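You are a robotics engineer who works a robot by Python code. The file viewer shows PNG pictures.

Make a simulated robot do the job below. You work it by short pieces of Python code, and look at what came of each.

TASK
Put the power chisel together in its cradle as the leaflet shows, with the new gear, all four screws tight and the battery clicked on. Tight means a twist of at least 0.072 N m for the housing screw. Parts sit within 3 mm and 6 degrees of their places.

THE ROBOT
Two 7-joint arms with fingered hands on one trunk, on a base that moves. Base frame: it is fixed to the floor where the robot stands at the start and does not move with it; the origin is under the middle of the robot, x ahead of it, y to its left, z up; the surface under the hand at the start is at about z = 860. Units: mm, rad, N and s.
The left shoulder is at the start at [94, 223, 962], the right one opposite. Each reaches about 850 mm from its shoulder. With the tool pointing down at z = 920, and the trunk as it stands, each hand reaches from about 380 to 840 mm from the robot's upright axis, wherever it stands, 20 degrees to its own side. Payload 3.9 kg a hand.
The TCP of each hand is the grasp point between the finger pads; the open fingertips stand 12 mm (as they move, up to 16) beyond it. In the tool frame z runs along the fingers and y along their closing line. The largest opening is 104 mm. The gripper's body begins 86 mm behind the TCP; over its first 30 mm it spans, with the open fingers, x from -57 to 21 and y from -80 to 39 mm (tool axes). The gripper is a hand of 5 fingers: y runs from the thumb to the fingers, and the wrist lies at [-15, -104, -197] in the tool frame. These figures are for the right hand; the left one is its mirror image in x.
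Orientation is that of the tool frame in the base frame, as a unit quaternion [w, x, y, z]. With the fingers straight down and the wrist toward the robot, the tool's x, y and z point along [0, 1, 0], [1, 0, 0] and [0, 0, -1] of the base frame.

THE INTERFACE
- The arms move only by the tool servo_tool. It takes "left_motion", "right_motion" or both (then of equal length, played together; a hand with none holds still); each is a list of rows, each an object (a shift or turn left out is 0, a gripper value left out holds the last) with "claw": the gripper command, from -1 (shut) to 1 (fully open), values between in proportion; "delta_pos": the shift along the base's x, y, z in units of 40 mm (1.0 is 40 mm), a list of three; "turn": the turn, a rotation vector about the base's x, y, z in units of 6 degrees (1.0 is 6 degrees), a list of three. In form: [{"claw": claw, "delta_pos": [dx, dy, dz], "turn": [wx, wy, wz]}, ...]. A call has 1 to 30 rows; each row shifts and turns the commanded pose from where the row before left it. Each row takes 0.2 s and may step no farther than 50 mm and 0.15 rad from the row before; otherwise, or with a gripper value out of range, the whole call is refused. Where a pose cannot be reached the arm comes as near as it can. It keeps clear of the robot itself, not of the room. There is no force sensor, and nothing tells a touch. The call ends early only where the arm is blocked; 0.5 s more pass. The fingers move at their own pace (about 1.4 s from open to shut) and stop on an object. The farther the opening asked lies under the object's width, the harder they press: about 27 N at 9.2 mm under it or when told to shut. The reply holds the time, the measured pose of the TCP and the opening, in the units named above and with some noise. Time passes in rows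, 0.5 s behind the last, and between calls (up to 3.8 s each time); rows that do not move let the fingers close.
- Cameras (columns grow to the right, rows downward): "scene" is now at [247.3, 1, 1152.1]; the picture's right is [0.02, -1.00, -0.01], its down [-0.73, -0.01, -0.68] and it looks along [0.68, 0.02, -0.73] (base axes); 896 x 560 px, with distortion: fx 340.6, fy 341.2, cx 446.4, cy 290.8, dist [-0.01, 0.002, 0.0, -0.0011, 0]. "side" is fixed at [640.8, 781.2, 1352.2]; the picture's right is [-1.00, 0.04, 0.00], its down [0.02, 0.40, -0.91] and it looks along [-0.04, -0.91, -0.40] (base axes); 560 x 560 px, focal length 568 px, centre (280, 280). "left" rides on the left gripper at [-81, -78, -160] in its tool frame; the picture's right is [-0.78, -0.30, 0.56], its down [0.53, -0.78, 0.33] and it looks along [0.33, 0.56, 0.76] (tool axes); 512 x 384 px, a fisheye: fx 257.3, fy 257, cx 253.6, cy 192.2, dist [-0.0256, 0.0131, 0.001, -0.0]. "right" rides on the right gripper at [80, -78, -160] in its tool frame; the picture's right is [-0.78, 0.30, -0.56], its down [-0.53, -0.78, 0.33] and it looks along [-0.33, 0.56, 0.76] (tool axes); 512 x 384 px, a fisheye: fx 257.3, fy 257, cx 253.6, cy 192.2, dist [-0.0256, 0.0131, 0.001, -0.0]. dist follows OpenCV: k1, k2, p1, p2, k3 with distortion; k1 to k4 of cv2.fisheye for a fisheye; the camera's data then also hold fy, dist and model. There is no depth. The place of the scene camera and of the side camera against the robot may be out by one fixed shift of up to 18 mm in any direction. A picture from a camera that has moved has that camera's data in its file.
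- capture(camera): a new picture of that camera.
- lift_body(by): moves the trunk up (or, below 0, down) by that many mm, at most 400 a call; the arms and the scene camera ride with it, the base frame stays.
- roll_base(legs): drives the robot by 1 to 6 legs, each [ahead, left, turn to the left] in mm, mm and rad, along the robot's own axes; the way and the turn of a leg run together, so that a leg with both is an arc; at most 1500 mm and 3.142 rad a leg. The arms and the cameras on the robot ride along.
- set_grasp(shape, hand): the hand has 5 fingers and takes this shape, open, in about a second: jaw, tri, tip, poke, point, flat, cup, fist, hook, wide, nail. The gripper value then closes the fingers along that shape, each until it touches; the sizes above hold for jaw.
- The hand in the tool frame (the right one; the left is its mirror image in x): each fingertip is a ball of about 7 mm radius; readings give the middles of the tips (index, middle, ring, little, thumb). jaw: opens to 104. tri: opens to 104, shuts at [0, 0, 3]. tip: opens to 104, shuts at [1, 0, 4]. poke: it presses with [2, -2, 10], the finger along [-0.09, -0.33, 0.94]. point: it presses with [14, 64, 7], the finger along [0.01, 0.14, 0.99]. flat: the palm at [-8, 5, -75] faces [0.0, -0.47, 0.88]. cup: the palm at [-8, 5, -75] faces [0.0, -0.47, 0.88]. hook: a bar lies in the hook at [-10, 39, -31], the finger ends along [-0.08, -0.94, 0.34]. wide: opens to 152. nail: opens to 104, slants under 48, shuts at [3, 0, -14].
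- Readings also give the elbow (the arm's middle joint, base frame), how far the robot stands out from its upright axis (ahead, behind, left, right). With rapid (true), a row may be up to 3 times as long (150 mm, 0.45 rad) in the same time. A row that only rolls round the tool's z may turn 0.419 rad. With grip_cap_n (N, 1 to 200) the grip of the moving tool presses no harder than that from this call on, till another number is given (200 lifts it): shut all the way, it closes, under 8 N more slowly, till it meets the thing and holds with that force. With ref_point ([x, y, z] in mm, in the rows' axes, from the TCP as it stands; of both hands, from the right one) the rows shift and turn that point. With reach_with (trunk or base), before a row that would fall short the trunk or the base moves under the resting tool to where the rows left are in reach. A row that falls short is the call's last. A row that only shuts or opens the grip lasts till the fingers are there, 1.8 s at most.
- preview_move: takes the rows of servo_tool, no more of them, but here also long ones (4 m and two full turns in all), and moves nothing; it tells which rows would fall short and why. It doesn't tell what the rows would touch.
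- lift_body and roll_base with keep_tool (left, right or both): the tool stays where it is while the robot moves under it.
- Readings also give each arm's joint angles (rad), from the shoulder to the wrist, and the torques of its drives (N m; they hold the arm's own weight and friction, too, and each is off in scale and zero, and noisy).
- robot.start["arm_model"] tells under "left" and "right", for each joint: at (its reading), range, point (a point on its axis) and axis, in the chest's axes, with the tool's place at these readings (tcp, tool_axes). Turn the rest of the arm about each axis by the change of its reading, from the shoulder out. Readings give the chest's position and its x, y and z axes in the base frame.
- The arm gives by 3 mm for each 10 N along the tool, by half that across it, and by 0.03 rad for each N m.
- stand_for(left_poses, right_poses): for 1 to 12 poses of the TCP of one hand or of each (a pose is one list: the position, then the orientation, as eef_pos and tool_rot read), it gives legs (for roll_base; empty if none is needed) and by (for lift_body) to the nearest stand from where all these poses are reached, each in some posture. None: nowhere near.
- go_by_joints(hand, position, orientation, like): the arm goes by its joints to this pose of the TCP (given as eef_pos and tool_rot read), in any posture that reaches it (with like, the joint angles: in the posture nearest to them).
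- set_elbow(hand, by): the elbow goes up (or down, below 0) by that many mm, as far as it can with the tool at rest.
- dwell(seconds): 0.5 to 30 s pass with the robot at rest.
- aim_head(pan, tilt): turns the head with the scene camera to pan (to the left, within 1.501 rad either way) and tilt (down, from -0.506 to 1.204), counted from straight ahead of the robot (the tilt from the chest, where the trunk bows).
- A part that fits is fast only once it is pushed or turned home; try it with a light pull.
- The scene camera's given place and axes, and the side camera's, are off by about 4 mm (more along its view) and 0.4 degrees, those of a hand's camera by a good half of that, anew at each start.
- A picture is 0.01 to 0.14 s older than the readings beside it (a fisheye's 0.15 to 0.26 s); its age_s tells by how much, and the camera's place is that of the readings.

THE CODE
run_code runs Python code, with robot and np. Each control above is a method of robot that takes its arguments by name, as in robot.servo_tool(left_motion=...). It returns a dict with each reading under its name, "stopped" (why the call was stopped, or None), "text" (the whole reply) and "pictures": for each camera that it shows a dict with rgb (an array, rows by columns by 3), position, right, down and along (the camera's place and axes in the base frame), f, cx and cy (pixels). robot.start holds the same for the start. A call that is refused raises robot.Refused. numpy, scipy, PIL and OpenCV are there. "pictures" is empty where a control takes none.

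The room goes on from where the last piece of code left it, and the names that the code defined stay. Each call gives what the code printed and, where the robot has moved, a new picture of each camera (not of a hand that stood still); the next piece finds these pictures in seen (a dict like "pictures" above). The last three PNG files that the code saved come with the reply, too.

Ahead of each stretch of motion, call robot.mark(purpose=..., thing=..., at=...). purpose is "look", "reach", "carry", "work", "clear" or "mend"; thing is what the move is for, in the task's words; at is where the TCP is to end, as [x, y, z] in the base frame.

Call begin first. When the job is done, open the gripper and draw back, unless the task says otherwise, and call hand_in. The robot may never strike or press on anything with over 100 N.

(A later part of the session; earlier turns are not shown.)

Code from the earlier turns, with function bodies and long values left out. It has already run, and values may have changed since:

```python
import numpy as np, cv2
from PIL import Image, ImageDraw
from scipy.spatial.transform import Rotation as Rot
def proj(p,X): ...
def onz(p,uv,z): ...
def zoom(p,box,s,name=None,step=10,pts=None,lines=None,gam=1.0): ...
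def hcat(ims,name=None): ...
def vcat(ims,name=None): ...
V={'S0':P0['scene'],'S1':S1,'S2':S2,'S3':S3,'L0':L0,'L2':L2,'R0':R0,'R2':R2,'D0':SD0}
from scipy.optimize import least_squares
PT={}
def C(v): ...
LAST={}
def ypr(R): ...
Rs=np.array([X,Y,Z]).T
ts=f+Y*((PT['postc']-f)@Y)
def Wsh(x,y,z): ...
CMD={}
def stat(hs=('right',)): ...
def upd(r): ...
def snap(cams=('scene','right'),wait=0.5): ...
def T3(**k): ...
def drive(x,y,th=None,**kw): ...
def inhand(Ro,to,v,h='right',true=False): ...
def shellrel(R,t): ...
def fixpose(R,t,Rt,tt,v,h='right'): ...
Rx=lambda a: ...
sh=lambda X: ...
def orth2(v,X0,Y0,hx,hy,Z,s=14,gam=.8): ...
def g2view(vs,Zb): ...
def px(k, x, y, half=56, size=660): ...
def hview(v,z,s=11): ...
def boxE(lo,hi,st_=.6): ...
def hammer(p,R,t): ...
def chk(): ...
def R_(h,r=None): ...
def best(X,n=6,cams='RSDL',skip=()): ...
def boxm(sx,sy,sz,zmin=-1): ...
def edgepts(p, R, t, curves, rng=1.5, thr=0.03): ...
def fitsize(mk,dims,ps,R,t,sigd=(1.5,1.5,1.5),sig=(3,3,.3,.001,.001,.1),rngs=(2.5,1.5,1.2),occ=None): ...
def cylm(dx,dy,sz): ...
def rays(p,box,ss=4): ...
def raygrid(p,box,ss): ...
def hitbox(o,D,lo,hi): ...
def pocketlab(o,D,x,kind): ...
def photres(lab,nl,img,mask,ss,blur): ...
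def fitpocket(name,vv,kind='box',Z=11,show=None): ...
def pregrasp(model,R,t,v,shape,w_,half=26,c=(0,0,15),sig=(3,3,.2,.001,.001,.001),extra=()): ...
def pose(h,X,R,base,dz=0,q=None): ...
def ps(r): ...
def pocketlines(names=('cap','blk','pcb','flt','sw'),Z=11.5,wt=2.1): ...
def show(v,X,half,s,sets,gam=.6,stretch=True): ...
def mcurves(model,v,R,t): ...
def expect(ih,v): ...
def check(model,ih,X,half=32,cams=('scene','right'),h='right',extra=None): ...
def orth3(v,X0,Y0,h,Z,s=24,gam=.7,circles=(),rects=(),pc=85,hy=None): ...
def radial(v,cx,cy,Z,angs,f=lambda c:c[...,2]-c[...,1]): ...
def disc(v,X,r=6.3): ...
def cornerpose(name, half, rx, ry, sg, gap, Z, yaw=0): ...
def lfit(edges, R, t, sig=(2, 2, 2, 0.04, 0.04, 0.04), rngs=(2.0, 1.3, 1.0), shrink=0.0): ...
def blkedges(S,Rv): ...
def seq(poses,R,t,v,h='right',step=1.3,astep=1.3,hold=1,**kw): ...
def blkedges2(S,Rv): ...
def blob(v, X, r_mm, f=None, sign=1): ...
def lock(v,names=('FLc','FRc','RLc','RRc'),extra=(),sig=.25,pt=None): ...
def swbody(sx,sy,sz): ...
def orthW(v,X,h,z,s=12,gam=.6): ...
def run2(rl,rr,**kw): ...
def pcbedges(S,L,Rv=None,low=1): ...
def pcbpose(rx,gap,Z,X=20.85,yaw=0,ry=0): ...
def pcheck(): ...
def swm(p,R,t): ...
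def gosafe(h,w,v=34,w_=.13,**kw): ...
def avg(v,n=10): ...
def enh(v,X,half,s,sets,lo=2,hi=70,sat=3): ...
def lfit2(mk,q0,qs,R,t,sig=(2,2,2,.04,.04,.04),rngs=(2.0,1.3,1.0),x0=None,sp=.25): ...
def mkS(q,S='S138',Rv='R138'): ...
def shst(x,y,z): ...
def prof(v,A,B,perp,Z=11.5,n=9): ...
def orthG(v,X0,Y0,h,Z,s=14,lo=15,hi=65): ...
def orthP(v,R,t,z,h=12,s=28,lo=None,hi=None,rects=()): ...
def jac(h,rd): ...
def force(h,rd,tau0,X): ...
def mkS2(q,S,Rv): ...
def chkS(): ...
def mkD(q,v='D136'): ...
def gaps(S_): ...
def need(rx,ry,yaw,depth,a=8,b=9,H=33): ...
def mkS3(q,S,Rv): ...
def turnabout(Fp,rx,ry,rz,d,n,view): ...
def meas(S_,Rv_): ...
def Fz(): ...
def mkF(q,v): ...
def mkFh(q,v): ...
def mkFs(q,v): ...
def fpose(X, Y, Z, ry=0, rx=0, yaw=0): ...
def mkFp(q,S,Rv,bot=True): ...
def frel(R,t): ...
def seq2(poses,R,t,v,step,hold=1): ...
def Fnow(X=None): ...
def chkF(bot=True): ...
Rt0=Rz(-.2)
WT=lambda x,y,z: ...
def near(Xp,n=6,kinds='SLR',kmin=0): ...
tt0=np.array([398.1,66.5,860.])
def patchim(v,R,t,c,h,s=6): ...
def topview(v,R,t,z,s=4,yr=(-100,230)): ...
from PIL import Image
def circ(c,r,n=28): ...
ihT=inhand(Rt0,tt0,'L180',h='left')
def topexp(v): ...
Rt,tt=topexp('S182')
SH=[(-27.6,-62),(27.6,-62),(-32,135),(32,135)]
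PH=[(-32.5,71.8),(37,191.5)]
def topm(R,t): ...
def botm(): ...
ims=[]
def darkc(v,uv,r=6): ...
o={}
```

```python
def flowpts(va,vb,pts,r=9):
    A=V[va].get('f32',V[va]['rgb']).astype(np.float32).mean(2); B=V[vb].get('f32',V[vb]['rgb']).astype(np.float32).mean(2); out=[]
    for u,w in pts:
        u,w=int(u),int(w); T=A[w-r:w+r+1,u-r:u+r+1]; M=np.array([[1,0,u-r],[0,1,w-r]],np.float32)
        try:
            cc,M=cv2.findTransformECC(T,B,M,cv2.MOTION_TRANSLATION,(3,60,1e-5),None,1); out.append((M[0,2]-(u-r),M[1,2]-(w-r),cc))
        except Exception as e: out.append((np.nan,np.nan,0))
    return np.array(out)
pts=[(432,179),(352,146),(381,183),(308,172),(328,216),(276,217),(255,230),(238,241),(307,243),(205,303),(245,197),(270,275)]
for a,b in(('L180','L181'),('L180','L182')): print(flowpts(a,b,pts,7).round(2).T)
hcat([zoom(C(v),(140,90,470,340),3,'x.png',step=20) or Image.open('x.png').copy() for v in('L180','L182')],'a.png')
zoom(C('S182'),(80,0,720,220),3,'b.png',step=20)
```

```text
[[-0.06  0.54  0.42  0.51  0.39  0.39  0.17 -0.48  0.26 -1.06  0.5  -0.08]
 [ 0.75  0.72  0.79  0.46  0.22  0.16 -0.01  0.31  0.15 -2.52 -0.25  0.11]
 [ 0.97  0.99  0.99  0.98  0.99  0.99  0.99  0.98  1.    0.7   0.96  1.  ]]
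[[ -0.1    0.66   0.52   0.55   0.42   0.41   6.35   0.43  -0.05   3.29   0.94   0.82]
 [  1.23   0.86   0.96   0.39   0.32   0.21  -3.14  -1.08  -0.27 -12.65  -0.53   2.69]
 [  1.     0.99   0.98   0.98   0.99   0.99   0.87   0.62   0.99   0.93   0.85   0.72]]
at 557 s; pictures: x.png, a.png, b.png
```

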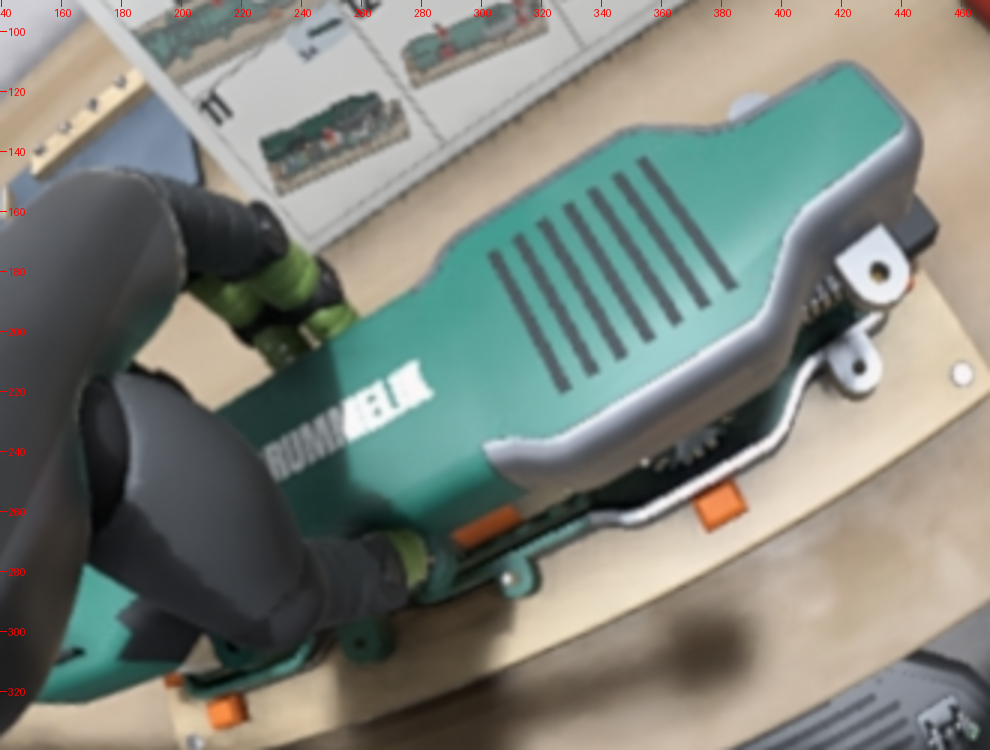

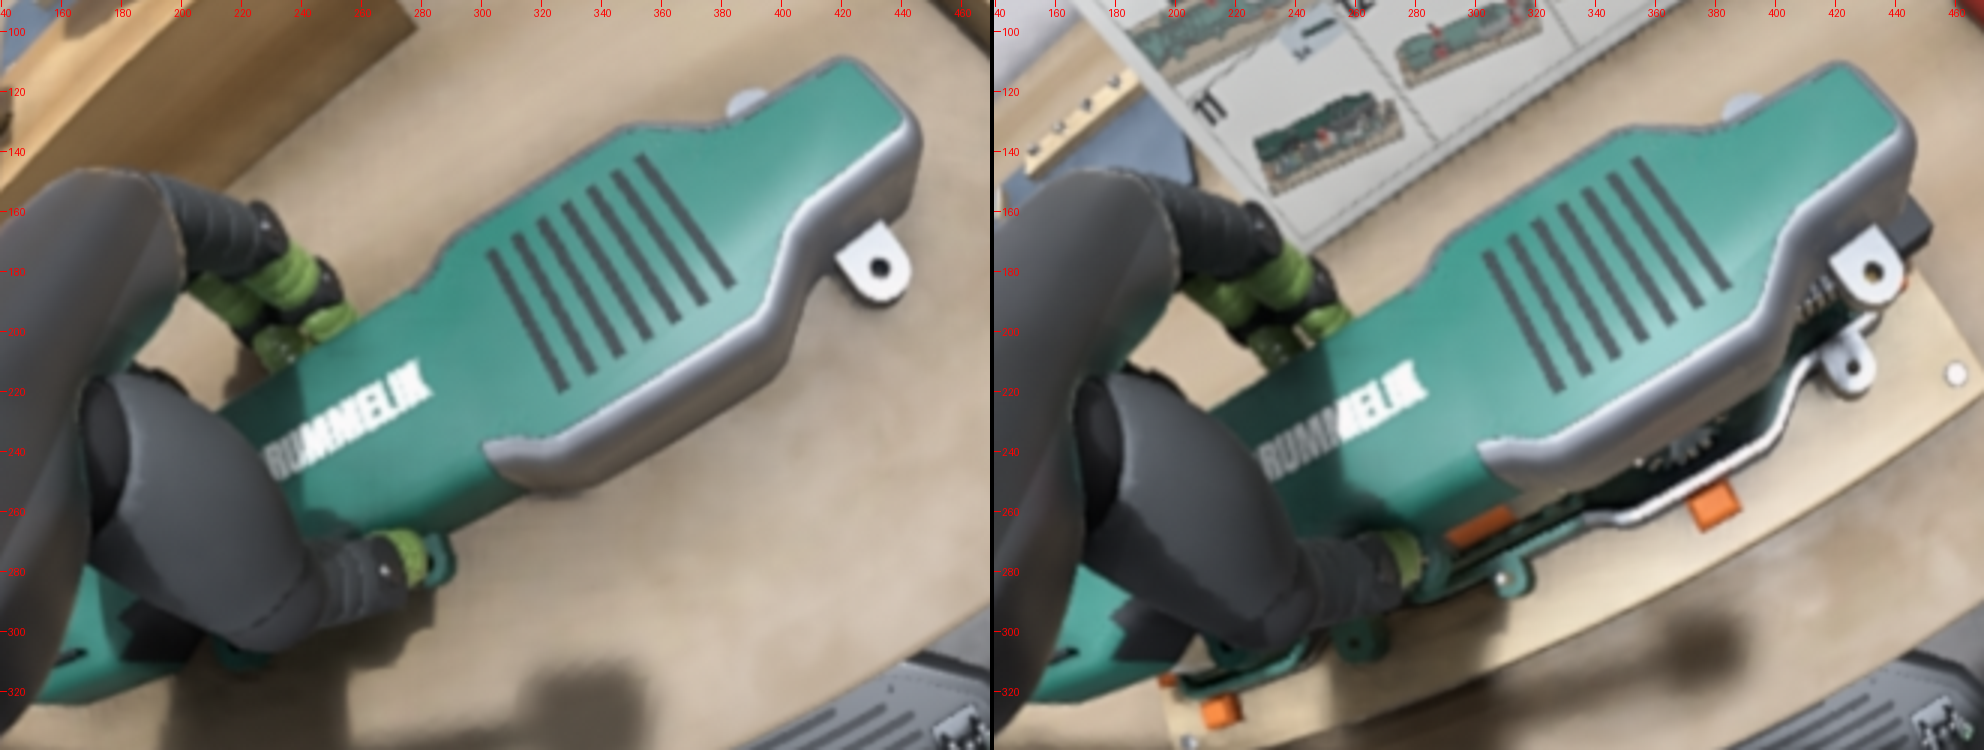

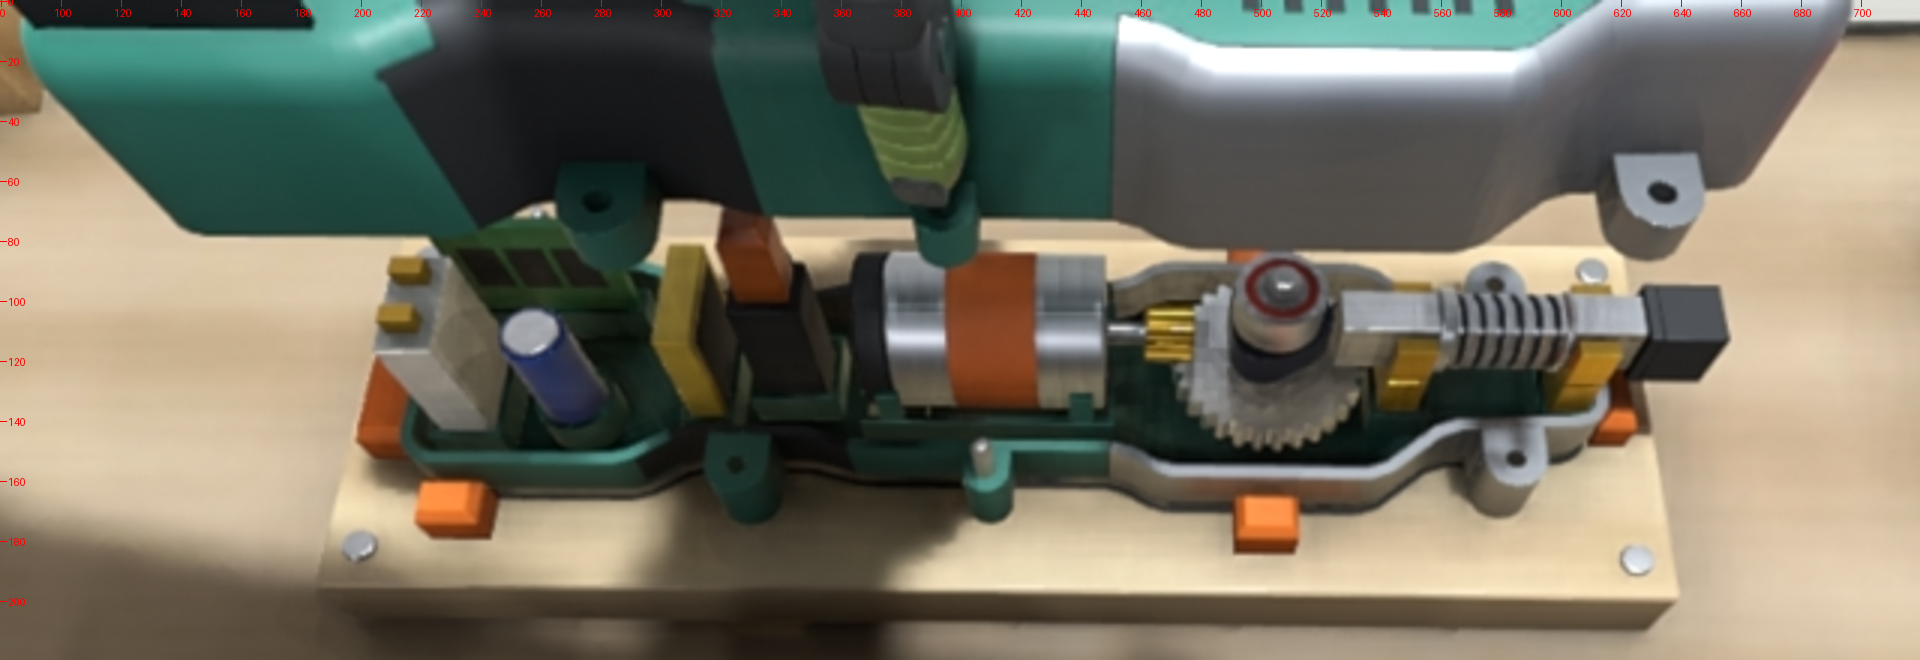

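```python
def ortho(v,R,t,z,xr=(-48,-8),yr=(-100,230),s=5,gam=.6):
    im=patchim(v,R,t,((xr[0]+xr[1])/2,(yr[0]+yr[1])/2,z),((xr[1]-xr[0])/2,(yr[1]-yr[0])/2),s); im=np.ascontiguousarray(im.transpose(1,0,2)[::-1,::-1]); im=Image.fromarray((255*np.clip(im/255,0,1)**gam).astype(np.uint8)); d=ImageDraw.Draw(im)
    for y in range(int(np.ceil(yr[0]/10))*10,int(yr[1]),10): d.line([((yr[1]-y)*s,0),((yr[1]-y)*s,6)],fill=(255,0,0)); d.text(((yr[1]-y)*s+2,6),str(y),fill=(255,0,0))
    for x in range(int(np.ceil(xr[0]/5))*5,int(xr[1]),5): d.line([(0,(xr[1]-x)*s),(6,(xr[1]-x)*s)],fill=(255,0,0)); d.text((8,(xr[1]-x)*s-5),str(x),fill=(255,0,0))
    for x,y in SH+PH:
        for q in circ((x,y,0),2.5,16): d.point(((yr[1]-q[1])*s,(xr[1]-q[0])*s),fill=(255,0,255))
    d.text((40,im.size[1]-14),'%s z=%.1f'%(v,z),fill=(255,255,0)); return im
Rt,tt=topexp('S182')
vcat([ortho('S182',Rs,ts,13.8),ortho('S182',Rt,tt,-3.5),ortho('S182',Rt,tt,4.5),ortho('L182',Rt,tt,4.5),ortho('L182',Rs,ts,13.8)],'a.png')
```

```text
at 557 s; pictures: a.png
```

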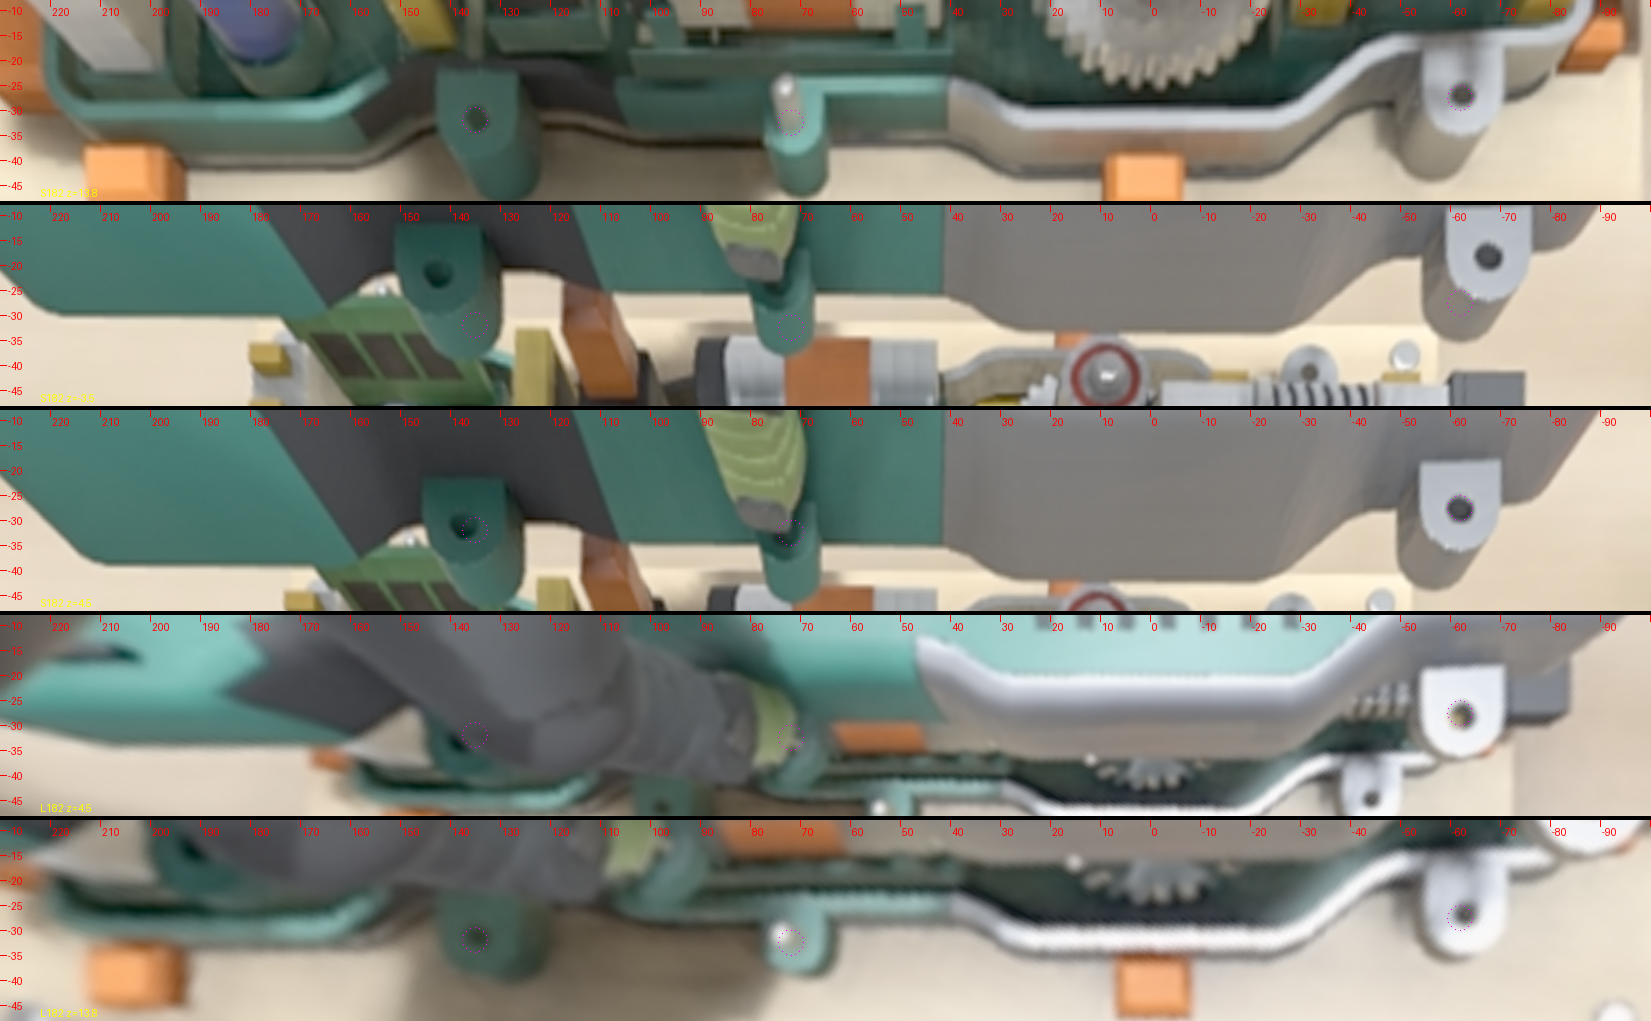

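```python
def edgeobs(v,R,t,a,b,nrm,rg=2.5,pol=None,seg=6):
    # returns list of (model point, image normal, image point)
    p=C(v); a=np.array(a,float); b=np.array(b,float); n_=max(1,int(np.linalg.norm(b-a)/seg)); im=V[v].get('f32',p['rgb']).astype(np.float32); out=[]
    for i in range(n_):
        S=a+(b-a)*((i+np.linspace(0,1,9))/n_)[:,None]; uv=proj(p,t+S@R.T); tg=uv[-1]-uv[0]; tg/=np.linalg.norm(tg); n=np.array([-tg[1],tg[0]])
        if np.dot(proj(p,t+R@(S[4]+np.array(nrm,float)))-uv[4],n)<0: n=-n
        ss=np.arange(-rg-.5,rg+.51,.05); q=uv[:,None,:]+n*ss[None,:,None]; c=cv2.remap(im,q[...,0].astype(np.float32),q[...,1].astype(np.float32),cv2.INTER_CUBIC).mean(0)
        d=c[20:]-c[:-20]; g=np.linalg.norm(d,axis=1) if pol is None else pol*d.mean(1); k=g.argmax()
        if 0<k<len(g)-1 and g[k]>4:
            m=g>.6*g[k]; lab=np.cumsum(np.r_[0,np.abs(np.diff(m.astype(int)))]); m=lab==lab[k]; s_=(ss[10:-10][m]*(g[m]-.6*g[k])).sum()/(g[m]-.6*g[k]).sum(); out.append((S[4],n,uv[4]+n*s_))
    return out
for v in('S182','L182'):
  for a,b in(((-33.5,-20,13.8),(-33.5,22,13.8)),((-26.2,43,13.8),(-26.2,64,13.8)),((-31.5,166,13.8),(-31.5,206,13.8))):
    ob=edgeobs(v,Rs,ts,a,b,(-1,0,0),rg=1.8,pol=-1); print(v,[tuple(sh(onz(C(v),q,ts[2]+13.8))[:2].round(1)) for S,n,q in ob])
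  for x,y in(SH[0],SH[2]):
    uv,dm=darkc(v,proj(C(v),Wsh(x,y,13.8)),5); print(' hole',sh(onz(C(v),uv,ts[2]+13.8)),dm)
```

```text
S182 [(np.float64(-33.7), np.float64(-17.0)), (np.float64(-33.6), np.float64(-11.0)), (np.float64(-33.6), np.float64(-5.0)), (np.float64(-33.6), np.float64(1.0)), (np.float64(-33.5), np.float64(7.0)), (np.float64(-33.6), np.float64(13.0)), (np.float64(-33.6), np.float64(19.0))]
S182 [(np.float64(-26.4), np.float64(46.5)), (np.float64(-26.3), np.float64(53.5)), (np.float64(-26.4), np.float64(60.5))]
S182 [(np.float64(-31.7), np.float64(169.3)), (np.float64(-31.8), np.float64(176.0)), (np.float64(-31.7), np.float64(182.6)), (np.float64(-31.7), np.float64(189.3)), (np.float64(-31.6), np.float64(196.0)), (np.float64(-31.7), np.float64(202.6))]
 hole [-26.77 -62.39  13.8 ] 6.079780878707118
 hole [-31.64 134.61  13.8 ] 5.5744957295429485
L182 [(np.float64(-33.5), np.float64(-17.0)), (np.float64(-33.5), np.float64(-11.0)), (np.float64(-33.7), np.float64(-5.0)), (np.float64(-33.6), np.float64(1.0)), (np.float64(-33.7), np.float64(7.0)), (np.float64(-33.5), np.float64(13.0)), (np.float64(-33.6), np.float64(19.0))]
L182 [(np.float64(-26.2), np.float64(46.5)), (np.float64(-26.3), np.float64(53.5)), (np.float64(-26.3), np.float64(60.5))]
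L182 [(np.float64(-31.5), np.float64(169.3)), (np.float64(-31.6), np.float64(176.0)), (np.float64(-31.8), np.float64(182.6)), (np.float64(-32.2), np.float64(189.3)), (np.float64(-32.1), np.float64(196.0)), (np.float64(-31.4), np.float64(202.7))]
 hole [-26.37 -63.09  13.8 ] 5.0205740819331535
 hole [-31.22 134.48  13.8 ] 3.4921694567154784
at 557 s; pictures: none, as the robot has not moved
```

```python
for v in('S182','L182'):
  for nm,a,b,n in(('n-',(-27,-70,13.8),(-20,-70,13.8),(0,-1,0)),('n+',(-27,-54,13.8),(-20,-54,13.8),(0,1,0)),('r-',(-31,127,13.8),(-24,127,13.8),(0,-1,0)),('r+',(-31,143,13.8),(-24,143,13.8),(0,1,0)),('gg',(-25.8,40.5,13.8),(-23,40.5,13.8),(0,1,0))):
    ob=edgeobs(v,Rs,ts,a,b,n,rg=2.2); print(v,nm,[sh(onz(C(v),q,ts[2]+13.8))[:2].round(1) for S,n,q in ob])
def topedges(v,ze=8):
    E=[((-33.6,-20,0),(-33.6,22,0),(-1,0,0)),((-26.35,43,0),(-26.35,64,0),(-1,0,0)),((-31.7,170,0),(-31.7,206,0),(-1,0,0)),
       ((-27,-70.2,ze),(-20,-70.2,ze),(0,-1,0)),((-27,-54.2,ze),(-20,-54.2,ze),(0,1,0)),((-35.4,-63.5,ze),(-35.4,-61,ze),(-1,0,0))]
    if v[0]=='S': E+=[((-26.35,84,0),(-26.35,104,0),(-1,0,0)),((-31,127,ze),(-24,127,ze),(0,-1,0)),((-31,143,ze),(-24,143,ze),(0,1,0)),((-26.35,40.5,2),(-26.35,40.5,20),(0,1,0))]
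    return E
def fittop(vs,R,t,rgs=(3,2,1.3),sig=(2,2,3,.02,.01,.02),extra=None):
    R0,t0=R.copy(),t.copy(); c0=np.array([0,76,19.]); sg=np.array(sig); x=np.zeros(6)
    def un(x):
        Rn=Rot.from_rotvec(x[3:]*sg[3:]).as_matrix()@R0; return Rn,t0+R0@c0-Rn@c0+x[:3]*sg[:3]
    for rg in rgs:
        R,t=un(x); ob=[]
        for v in vs:
            for j,(a,b,n) in enumerate(topedges(v)): ob+=[(C(v),v,j)+o for o in edgeobs(v,R,t,a,b,n,rg=rg)]
        def f(x):
            R,t=un(x); return np.r_[[np.dot(proj(p,t+R@S)-q,n)/.3 for p,v,j,S,n,q in ob],x]
        s=least_squares(f,x,loss='soft_l1'); x=s.x
    r=f(x)*.3; R,t=un(x)
    for v in vs: print(v,{j:[round(float(r[i]),1) for i,o in enumerate(ob) if o[1]==v and o[2]==j] for j in range(len(topedges(v)))})
    print('sd',(np.sqrt(np.diag(np.linalg.inv(s.jac.T@s.jac)))*sg*[1,1,1,57,57,57]).round(2)); toprel(R,t); return R,t
def toprel(R,t):
    print('rot',np.degrees(Rot.from_matrix(Rs.T@R).as_rotvec()).round(2),*[(nm,(sh(t+R@np.array([x,y,0]))-[x,y,13.8]).round(1).tolist()) for nm,x,y in(('nose',0,-70),('pinN',-32.5,71.8),('win',0,122.7),('pinF',37,191.5))])
Ri=Rx(0.75)@Rt; c0=np.array([0,76,19.]); ti=tt+Rt@c0-Ri@c0+[0,0,-1.7]; toprel(Ri,ti)
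Rt2,tt2=fittop(['S182','L182'],Ri,ti)
vcat([ortho('S182',Rs,ts,13.8),ortho('S182',Rt2,tt2,0),ortho('S182',Rt2,tt2,8),ortho('L182',Rt2,tt2,8),ortho('L182',Rt2,tt2,0)],'a.png')
```

```text
S182 n- [array([-23.4, -70.6])]
S182 n+ [array([-23.4, -54.6])]
S182 r- [array([-27.5, 126.6])]
S182 r+ [array([-27.5, 142.8])]
S182 gg [array([-24.4,  39.9])]
L182 n- [array([-23.5, -71.2])]
L182 n+ [array([-23.5, -55. ])]
L182 r- [array([-27.5, 126.4])]
L182 r+ [array([-27.5, 142.6])]
L182 gg [array([-24.4,  39.7])]
rot [0.81 0.08 0.63] ('nose', [4.4, -0.3, 62.7]) ('pinN', [2.8, -0.7, 64.8]) ('win', [2.3, -0.4, 65.4]) ('pinF', [1.5, 0.0, 66.4])
S182 {0: [0.1, 0.1, 0.0, 0.0, -0.0, -0.1, 0.1], 1: [-0.2, -0.1, 0.0], 2: [-0.1, 0.1, 0.1, 0.1, 0.0, -0.0], 3: [-0.1], 4: [-0.0], 5: [-0.2], 6: [-0.2, -0.3, -0.3], 7: [0.3], 8: [-0.7], 9: [-0.0, 0.0, -0.0]}
L182 {0: [-0.0, 0.3, 0.4, -0.0, -0.1, -0.8, -0.2], 1: [0.1, 0.2, 0.2], 2: [0.2, 0.2, 0.1, 0.0, -0.0, -0.0], 3: [-0.9], 4: [0.6], 5: [0.8]}
sd [0.17 0.08 0.26 0.06 0.46 0.06]
rot [0.41 0.24 0.61] ('nose', [2.9, 0.2, 63.5]) ('pinN', [1.4, -0.1, 64.6]) ('win', [0.9, 0.2, 64.9]) ('pinF', [0.1, 0.6, 65.2])
at 557 s; pictures: a.png
```

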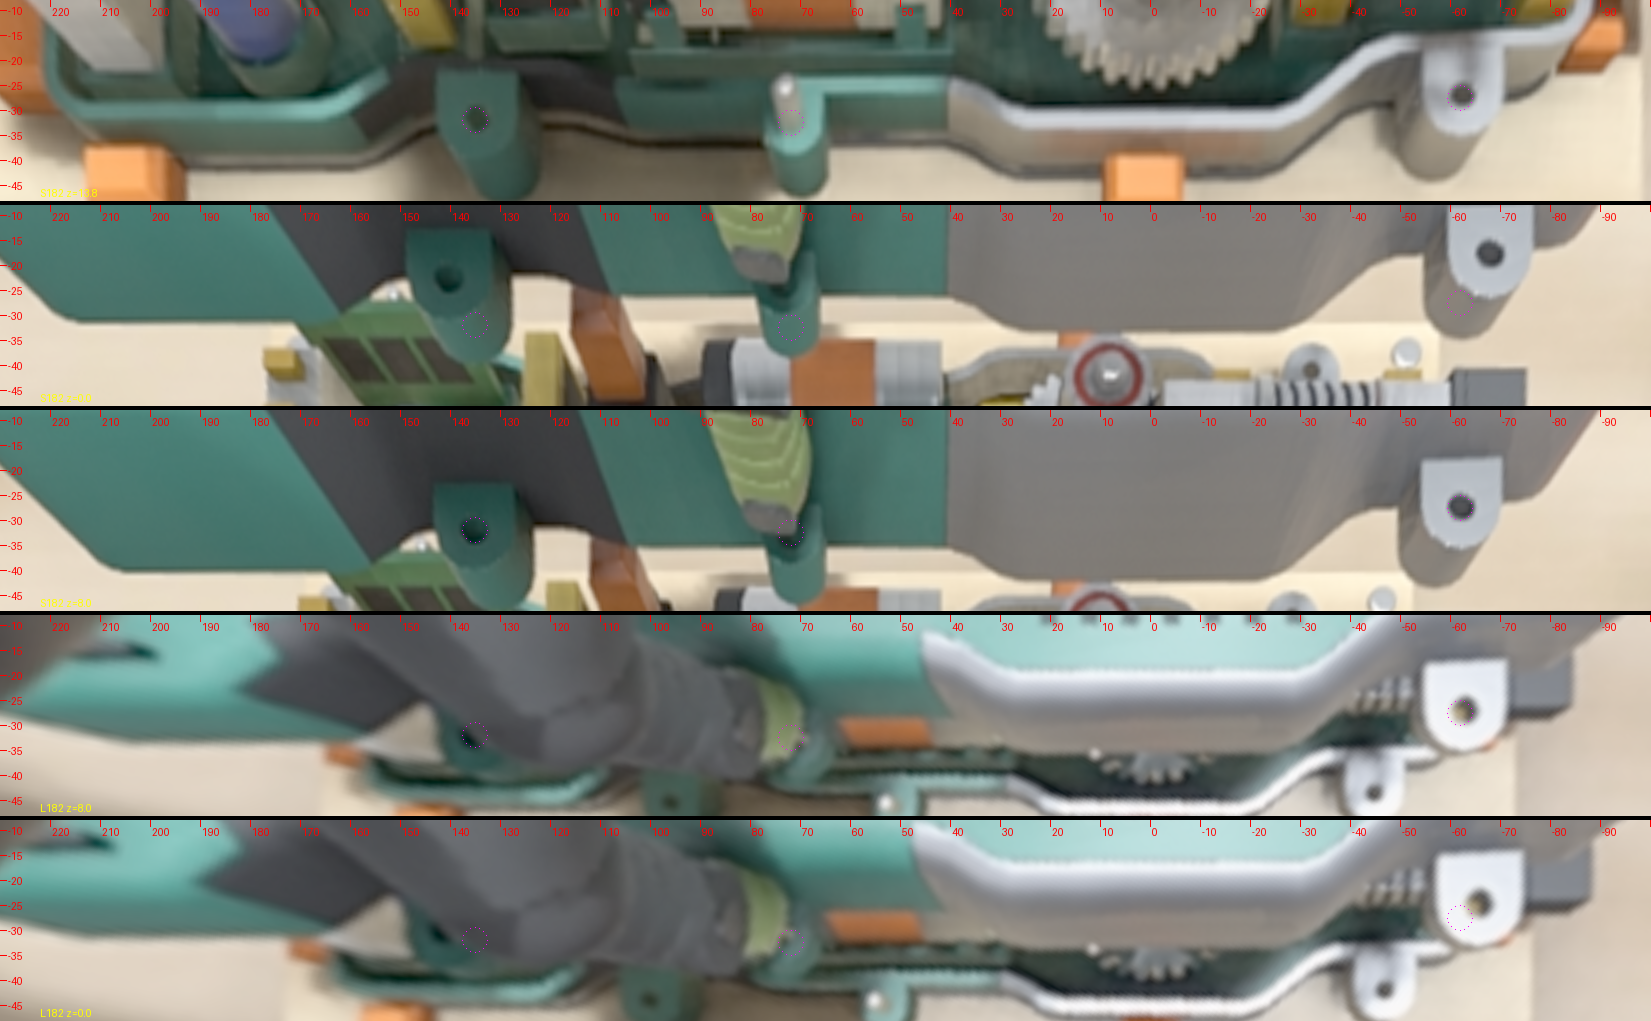

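```python
def topgoal(gap,dx=0,dy=-.45): return Rs,Wsh(dx,dy,13.8+gap)
q,Rq=fixpose(Rt2,tt2,*topgoal(45),'L182',h='left'); q2,Rq2=fixpose(Rt2,tt2,*topgoal(19),'L182',h='left')
print(CMD['left'][0],q,q2,ypr(Rq))
robot.mark(purpose='carry',thing='top shell',at=[float(x) for x in q2-[0,0,19]])
gosafe('left',[(q,Rq,None),(q2,Rq2,None)],v=9)
stat(['left']); snap(('scene','left','side')); TL0=np.array(LAST['left_joint torques']); print(TL0)
avg('S183',5); avg('L183',5)
Rt3,tt3=fittop(['S183','L183'],*topgoal(19))
```

```text
[ 405.5  -241.56  979.76] [ 404.01 -242.04  960.23] [ 404.01 -242.04  934.23] [-0.97 -0.19 -3.55]
rows 7 err [-1.82 -1.23  0.12] [0.05 0.28 0.2 ] meas-cmd [-1.82 -1.23  0.12] [0.05 0.28 0.2 ]
left t 558.4 [ 402.19 -243.27  934.35] ypr [-0.77  0.09 -3.5 ] open 43.6 q [ 2.33  0.49 -1.37  2.24  1.5  -1.7   1.75] m-c [-1.82 -1.23  0.12]
views ['S183', 'L183', 'D183']
[13.58  0.43  5.46 -4.4  -0.86  0.03 -0.18]
S183 {0: [-0.0, -0.4, 0.2, 0.5, 0.5, 0.4, 0.0], 1: [0.3, 0.1, 0.2], 2: [-0.1, -0.2, -0.1, -0.1, 0.2, -0.1], 3: [0.3], 4: [-0.2], 5: [0.2], 6: [-0.0, -0.2], 7: [], 8: [], 9: [0.7, 0.6, 0.5]}
L183 {0: [-0.0, -0.2, -0.2, -0.0, -0.3, 0.1, -0.1], 1: [-0.3, -0.4, -0.1], 2: [0.1, 0.1, 0.0, 0.2, 0.4], 3: [0.9], 4: [-0.8], 5: [0.0]}
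sd [0.3  0.22 0.55 0.11 0.96 0.08]
rot [0.42 2.88 0.43] ('nose', [-2.1, 0.8, 18.9]) ('pinN', [-3.1, 0.5, 21.6]) ('win', [-3.5, 0.8, 20.4]) ('pinF', [-4.0, 1.1, 19.0])
at 559 s; pictures: scene, left, side
```

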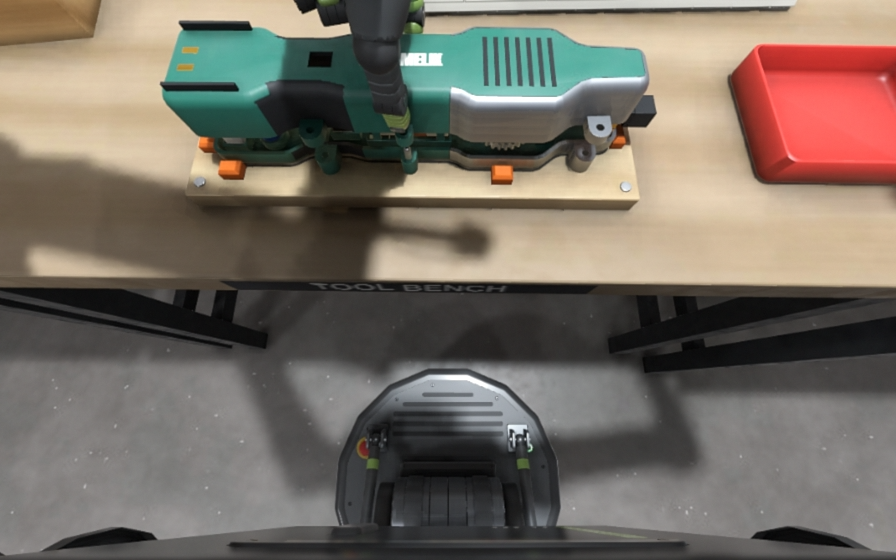

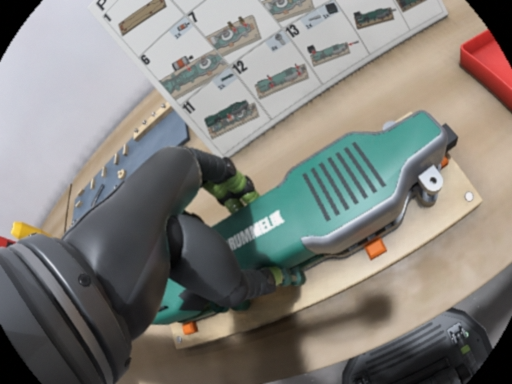

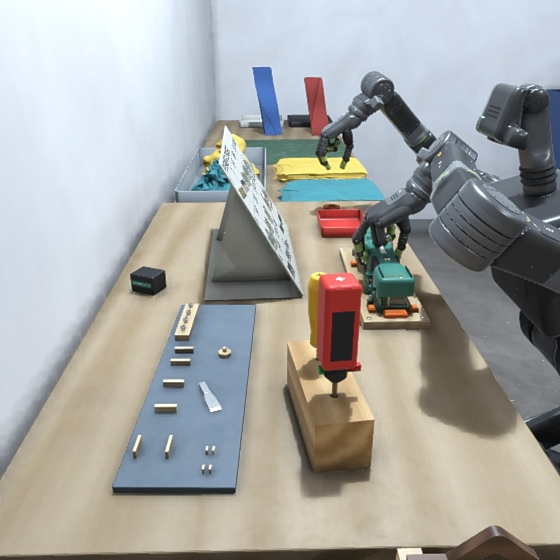

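```python
ihT=inhand(Rt2,tt2,'L182',h='left'); Re,te=topexp('S183'); toprel(Re,te)
vcat([ortho('S183',Rs,ts,13.8),ortho('S183',Re,te,0),ortho('S183',Re,te,8),ortho('L183',Re,te,8),ortho('S183',Re,te,32.5,xr=(-35,35)),ortho('L183',Re,te,32.5,xr=(-35,35))],'a.png')
Rt3,tt3=fittop(['S183','L183'],Re,te,rgs=(1.3,1.),sig=(1,1,1,.005,.005,.005))
```

```text
rot [-0.02  0.23  0.12] ('nose', [-1.8, 1.3, 17.7]) ('pinN', [-2.1, 1.2, 17.7]) ('win', [-2.2, 1.3, 17.6]) ('pinF', [-2.4, 1.4, 17.4])
S183 {0: [-0.1, 0.4, -0.8], 1: [-0.3, -0.4, -0.4], 2: [-0.2], 3: [], 4: [], 5: [0.2], 6: [0.4, 0.6], 7: [0.4], 8: [0.0], 9: []}
L183 {0: [0.2, -0.1, -0.0, 0.1, -0.2, 0.2, -0.0], 1: [-0.2, -0.3, -0.1], 2: [-0.1, 0.1, 0.1, 0.1, 0.3], 3: [-0.2], 4: [0.1], 5: [0.5]}
sd [0.14 0.19 0.25 0.17 0.29 0.08]
rot [-0.36  0.31  0.19] ('nose', [-1.7, 1.1, 18.6]) ('pinN', [-2.2, 0.9, 17.9]) ('win', [-2.4, 1.0, 17.4]) ('pinF', [-2.6, 1.2, 16.7])
at 559 s; pictures: a.png
```

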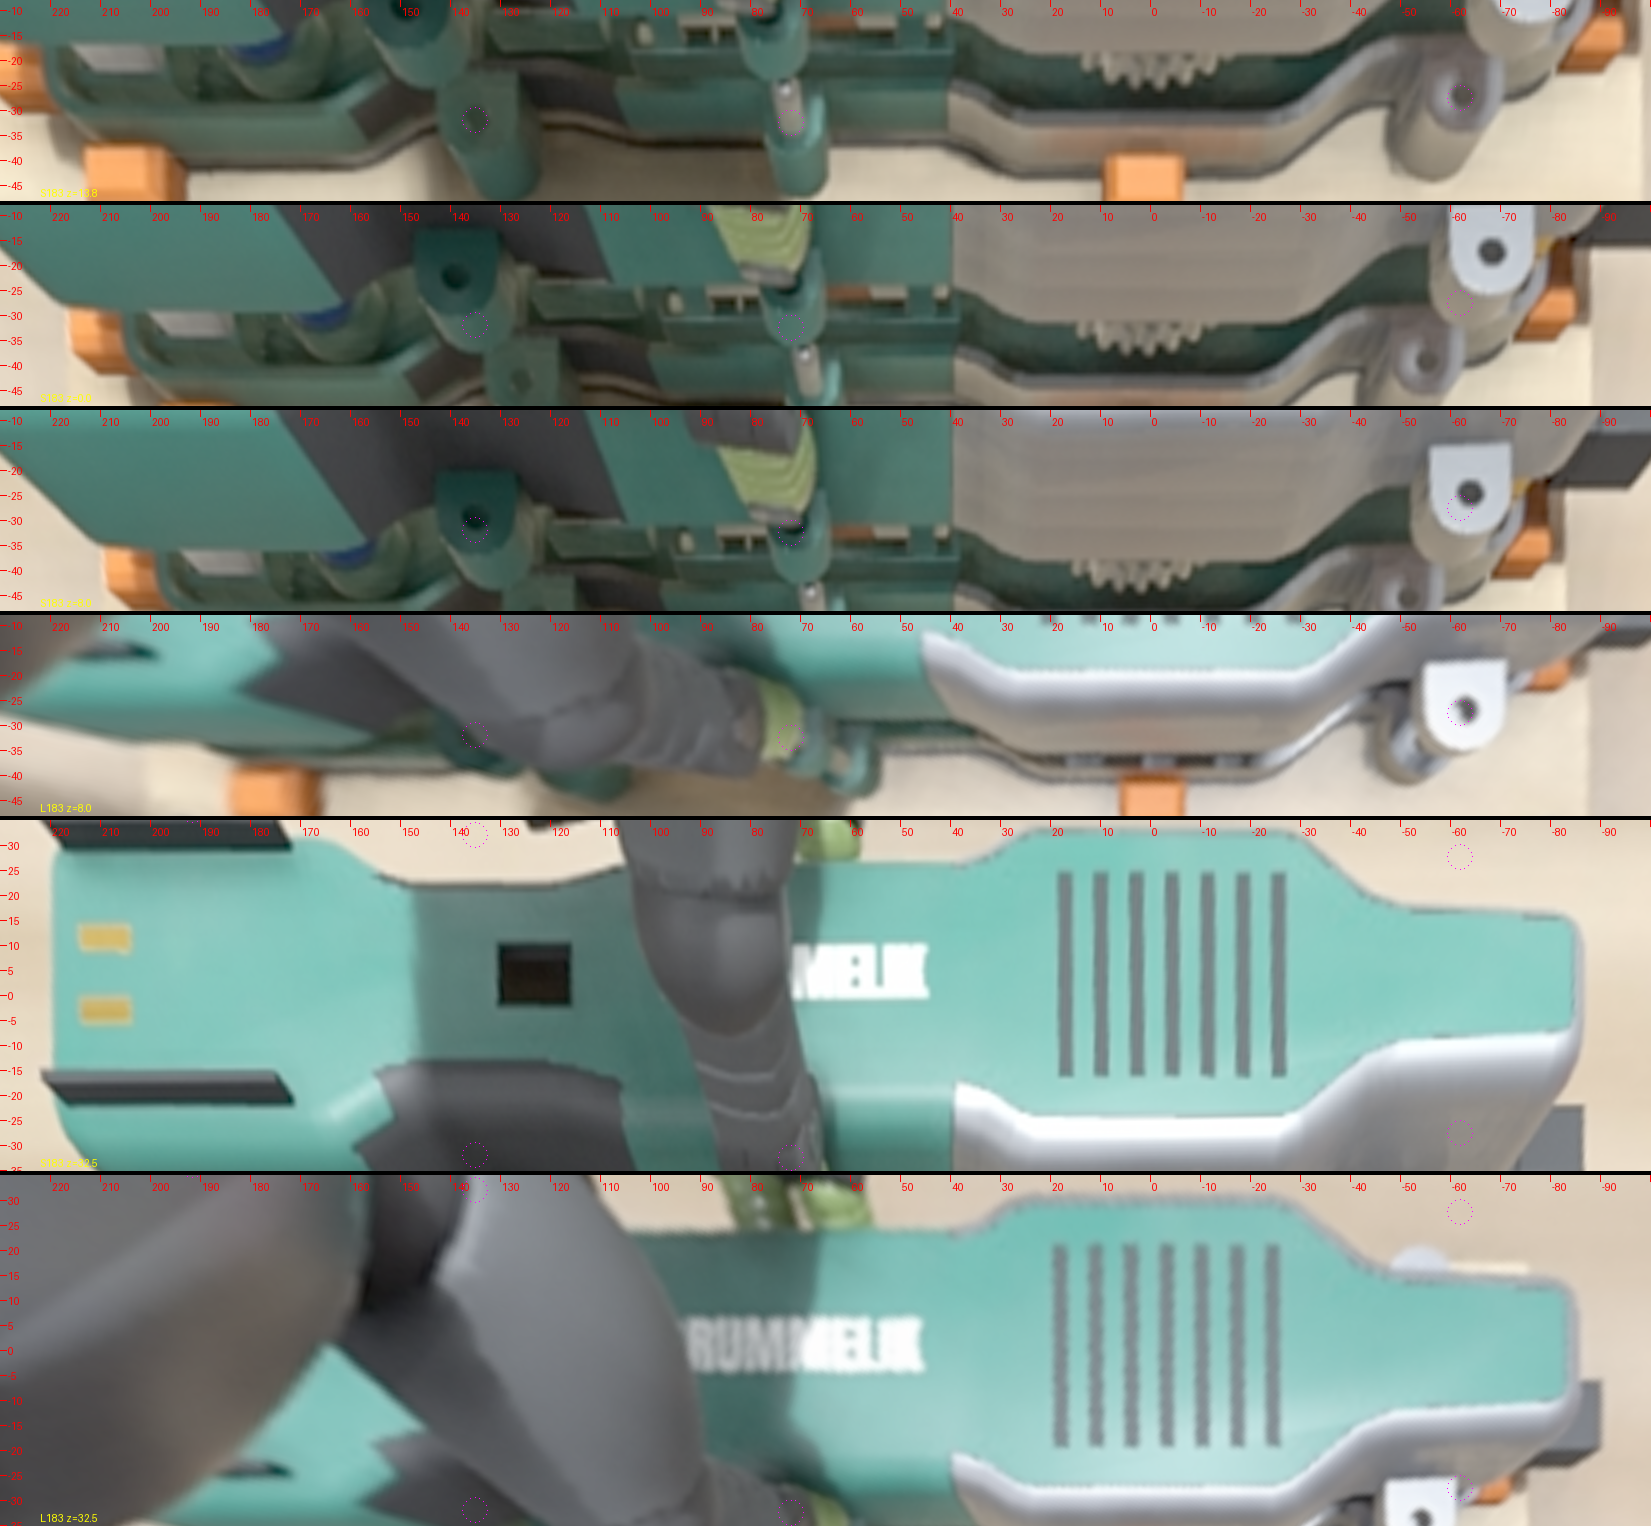

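```python
for v in('S182','L182','S183','L183'):
    for n in('cB','cD','cA','cC'):
        uv=blob(v,PT[n],4)
        if uv is not None: print(v,n,(uv-proj(C(v),PT[n])).round(2),sh(onz(C(v),uv,878.6)).round(2))
vcat([ortho(v,Rs,ts,z,xr=(-60,-25),yr=(-110,245),s=4.5) for v,z in(('S182',.6),('S183',.6),('L182',.6),('L183',.6),('S182',8),('S183',8),('L182',8),('L183',8))],'a.png')
for v in('S182','S183'): print(V[v]['rd']['robot x, y, heading'],V[v]['rd']['chest position'],V[v]['position'])
```

```text
S182 cB [ 0.19 -0.14] [-47.07 236.14   0.6 ]
S182 cD [ 0.29 -0.14] [-46.79 -97.44   0.6 ]
S182 cC [ 0.06 -0.46] [ 47.61 -97.09   0.6 ]
L182 cB [ 0.35 -0.29] [-46.94 235.52   0.6 ]
L182 cD [ 0.61 -0.47] [-46.93 -98.05   0.6 ]
S183 cB [ 0.03 -0.14] [-47.07 236.26   0.6 ]
S183 cD [ 0.29 -0.14] [-46.79 -97.44   0.6 ]
L183 cB [0.59 0.87] [-48.44 235.61   0.6 ]
L183 cD [0.3  1.73] [-48.34 -96.46   0.6 ]
[-8.3, -273.5, -0.005] [50.4, -276.4, 977.2] [ 197.7 -278.7 1121.9]
[-8.3, -273.5, -0.005] [50.5, -276.4, 977.2] [ 197.7 -278.7 1121.9]
at 559 s; pictures: a.png
```

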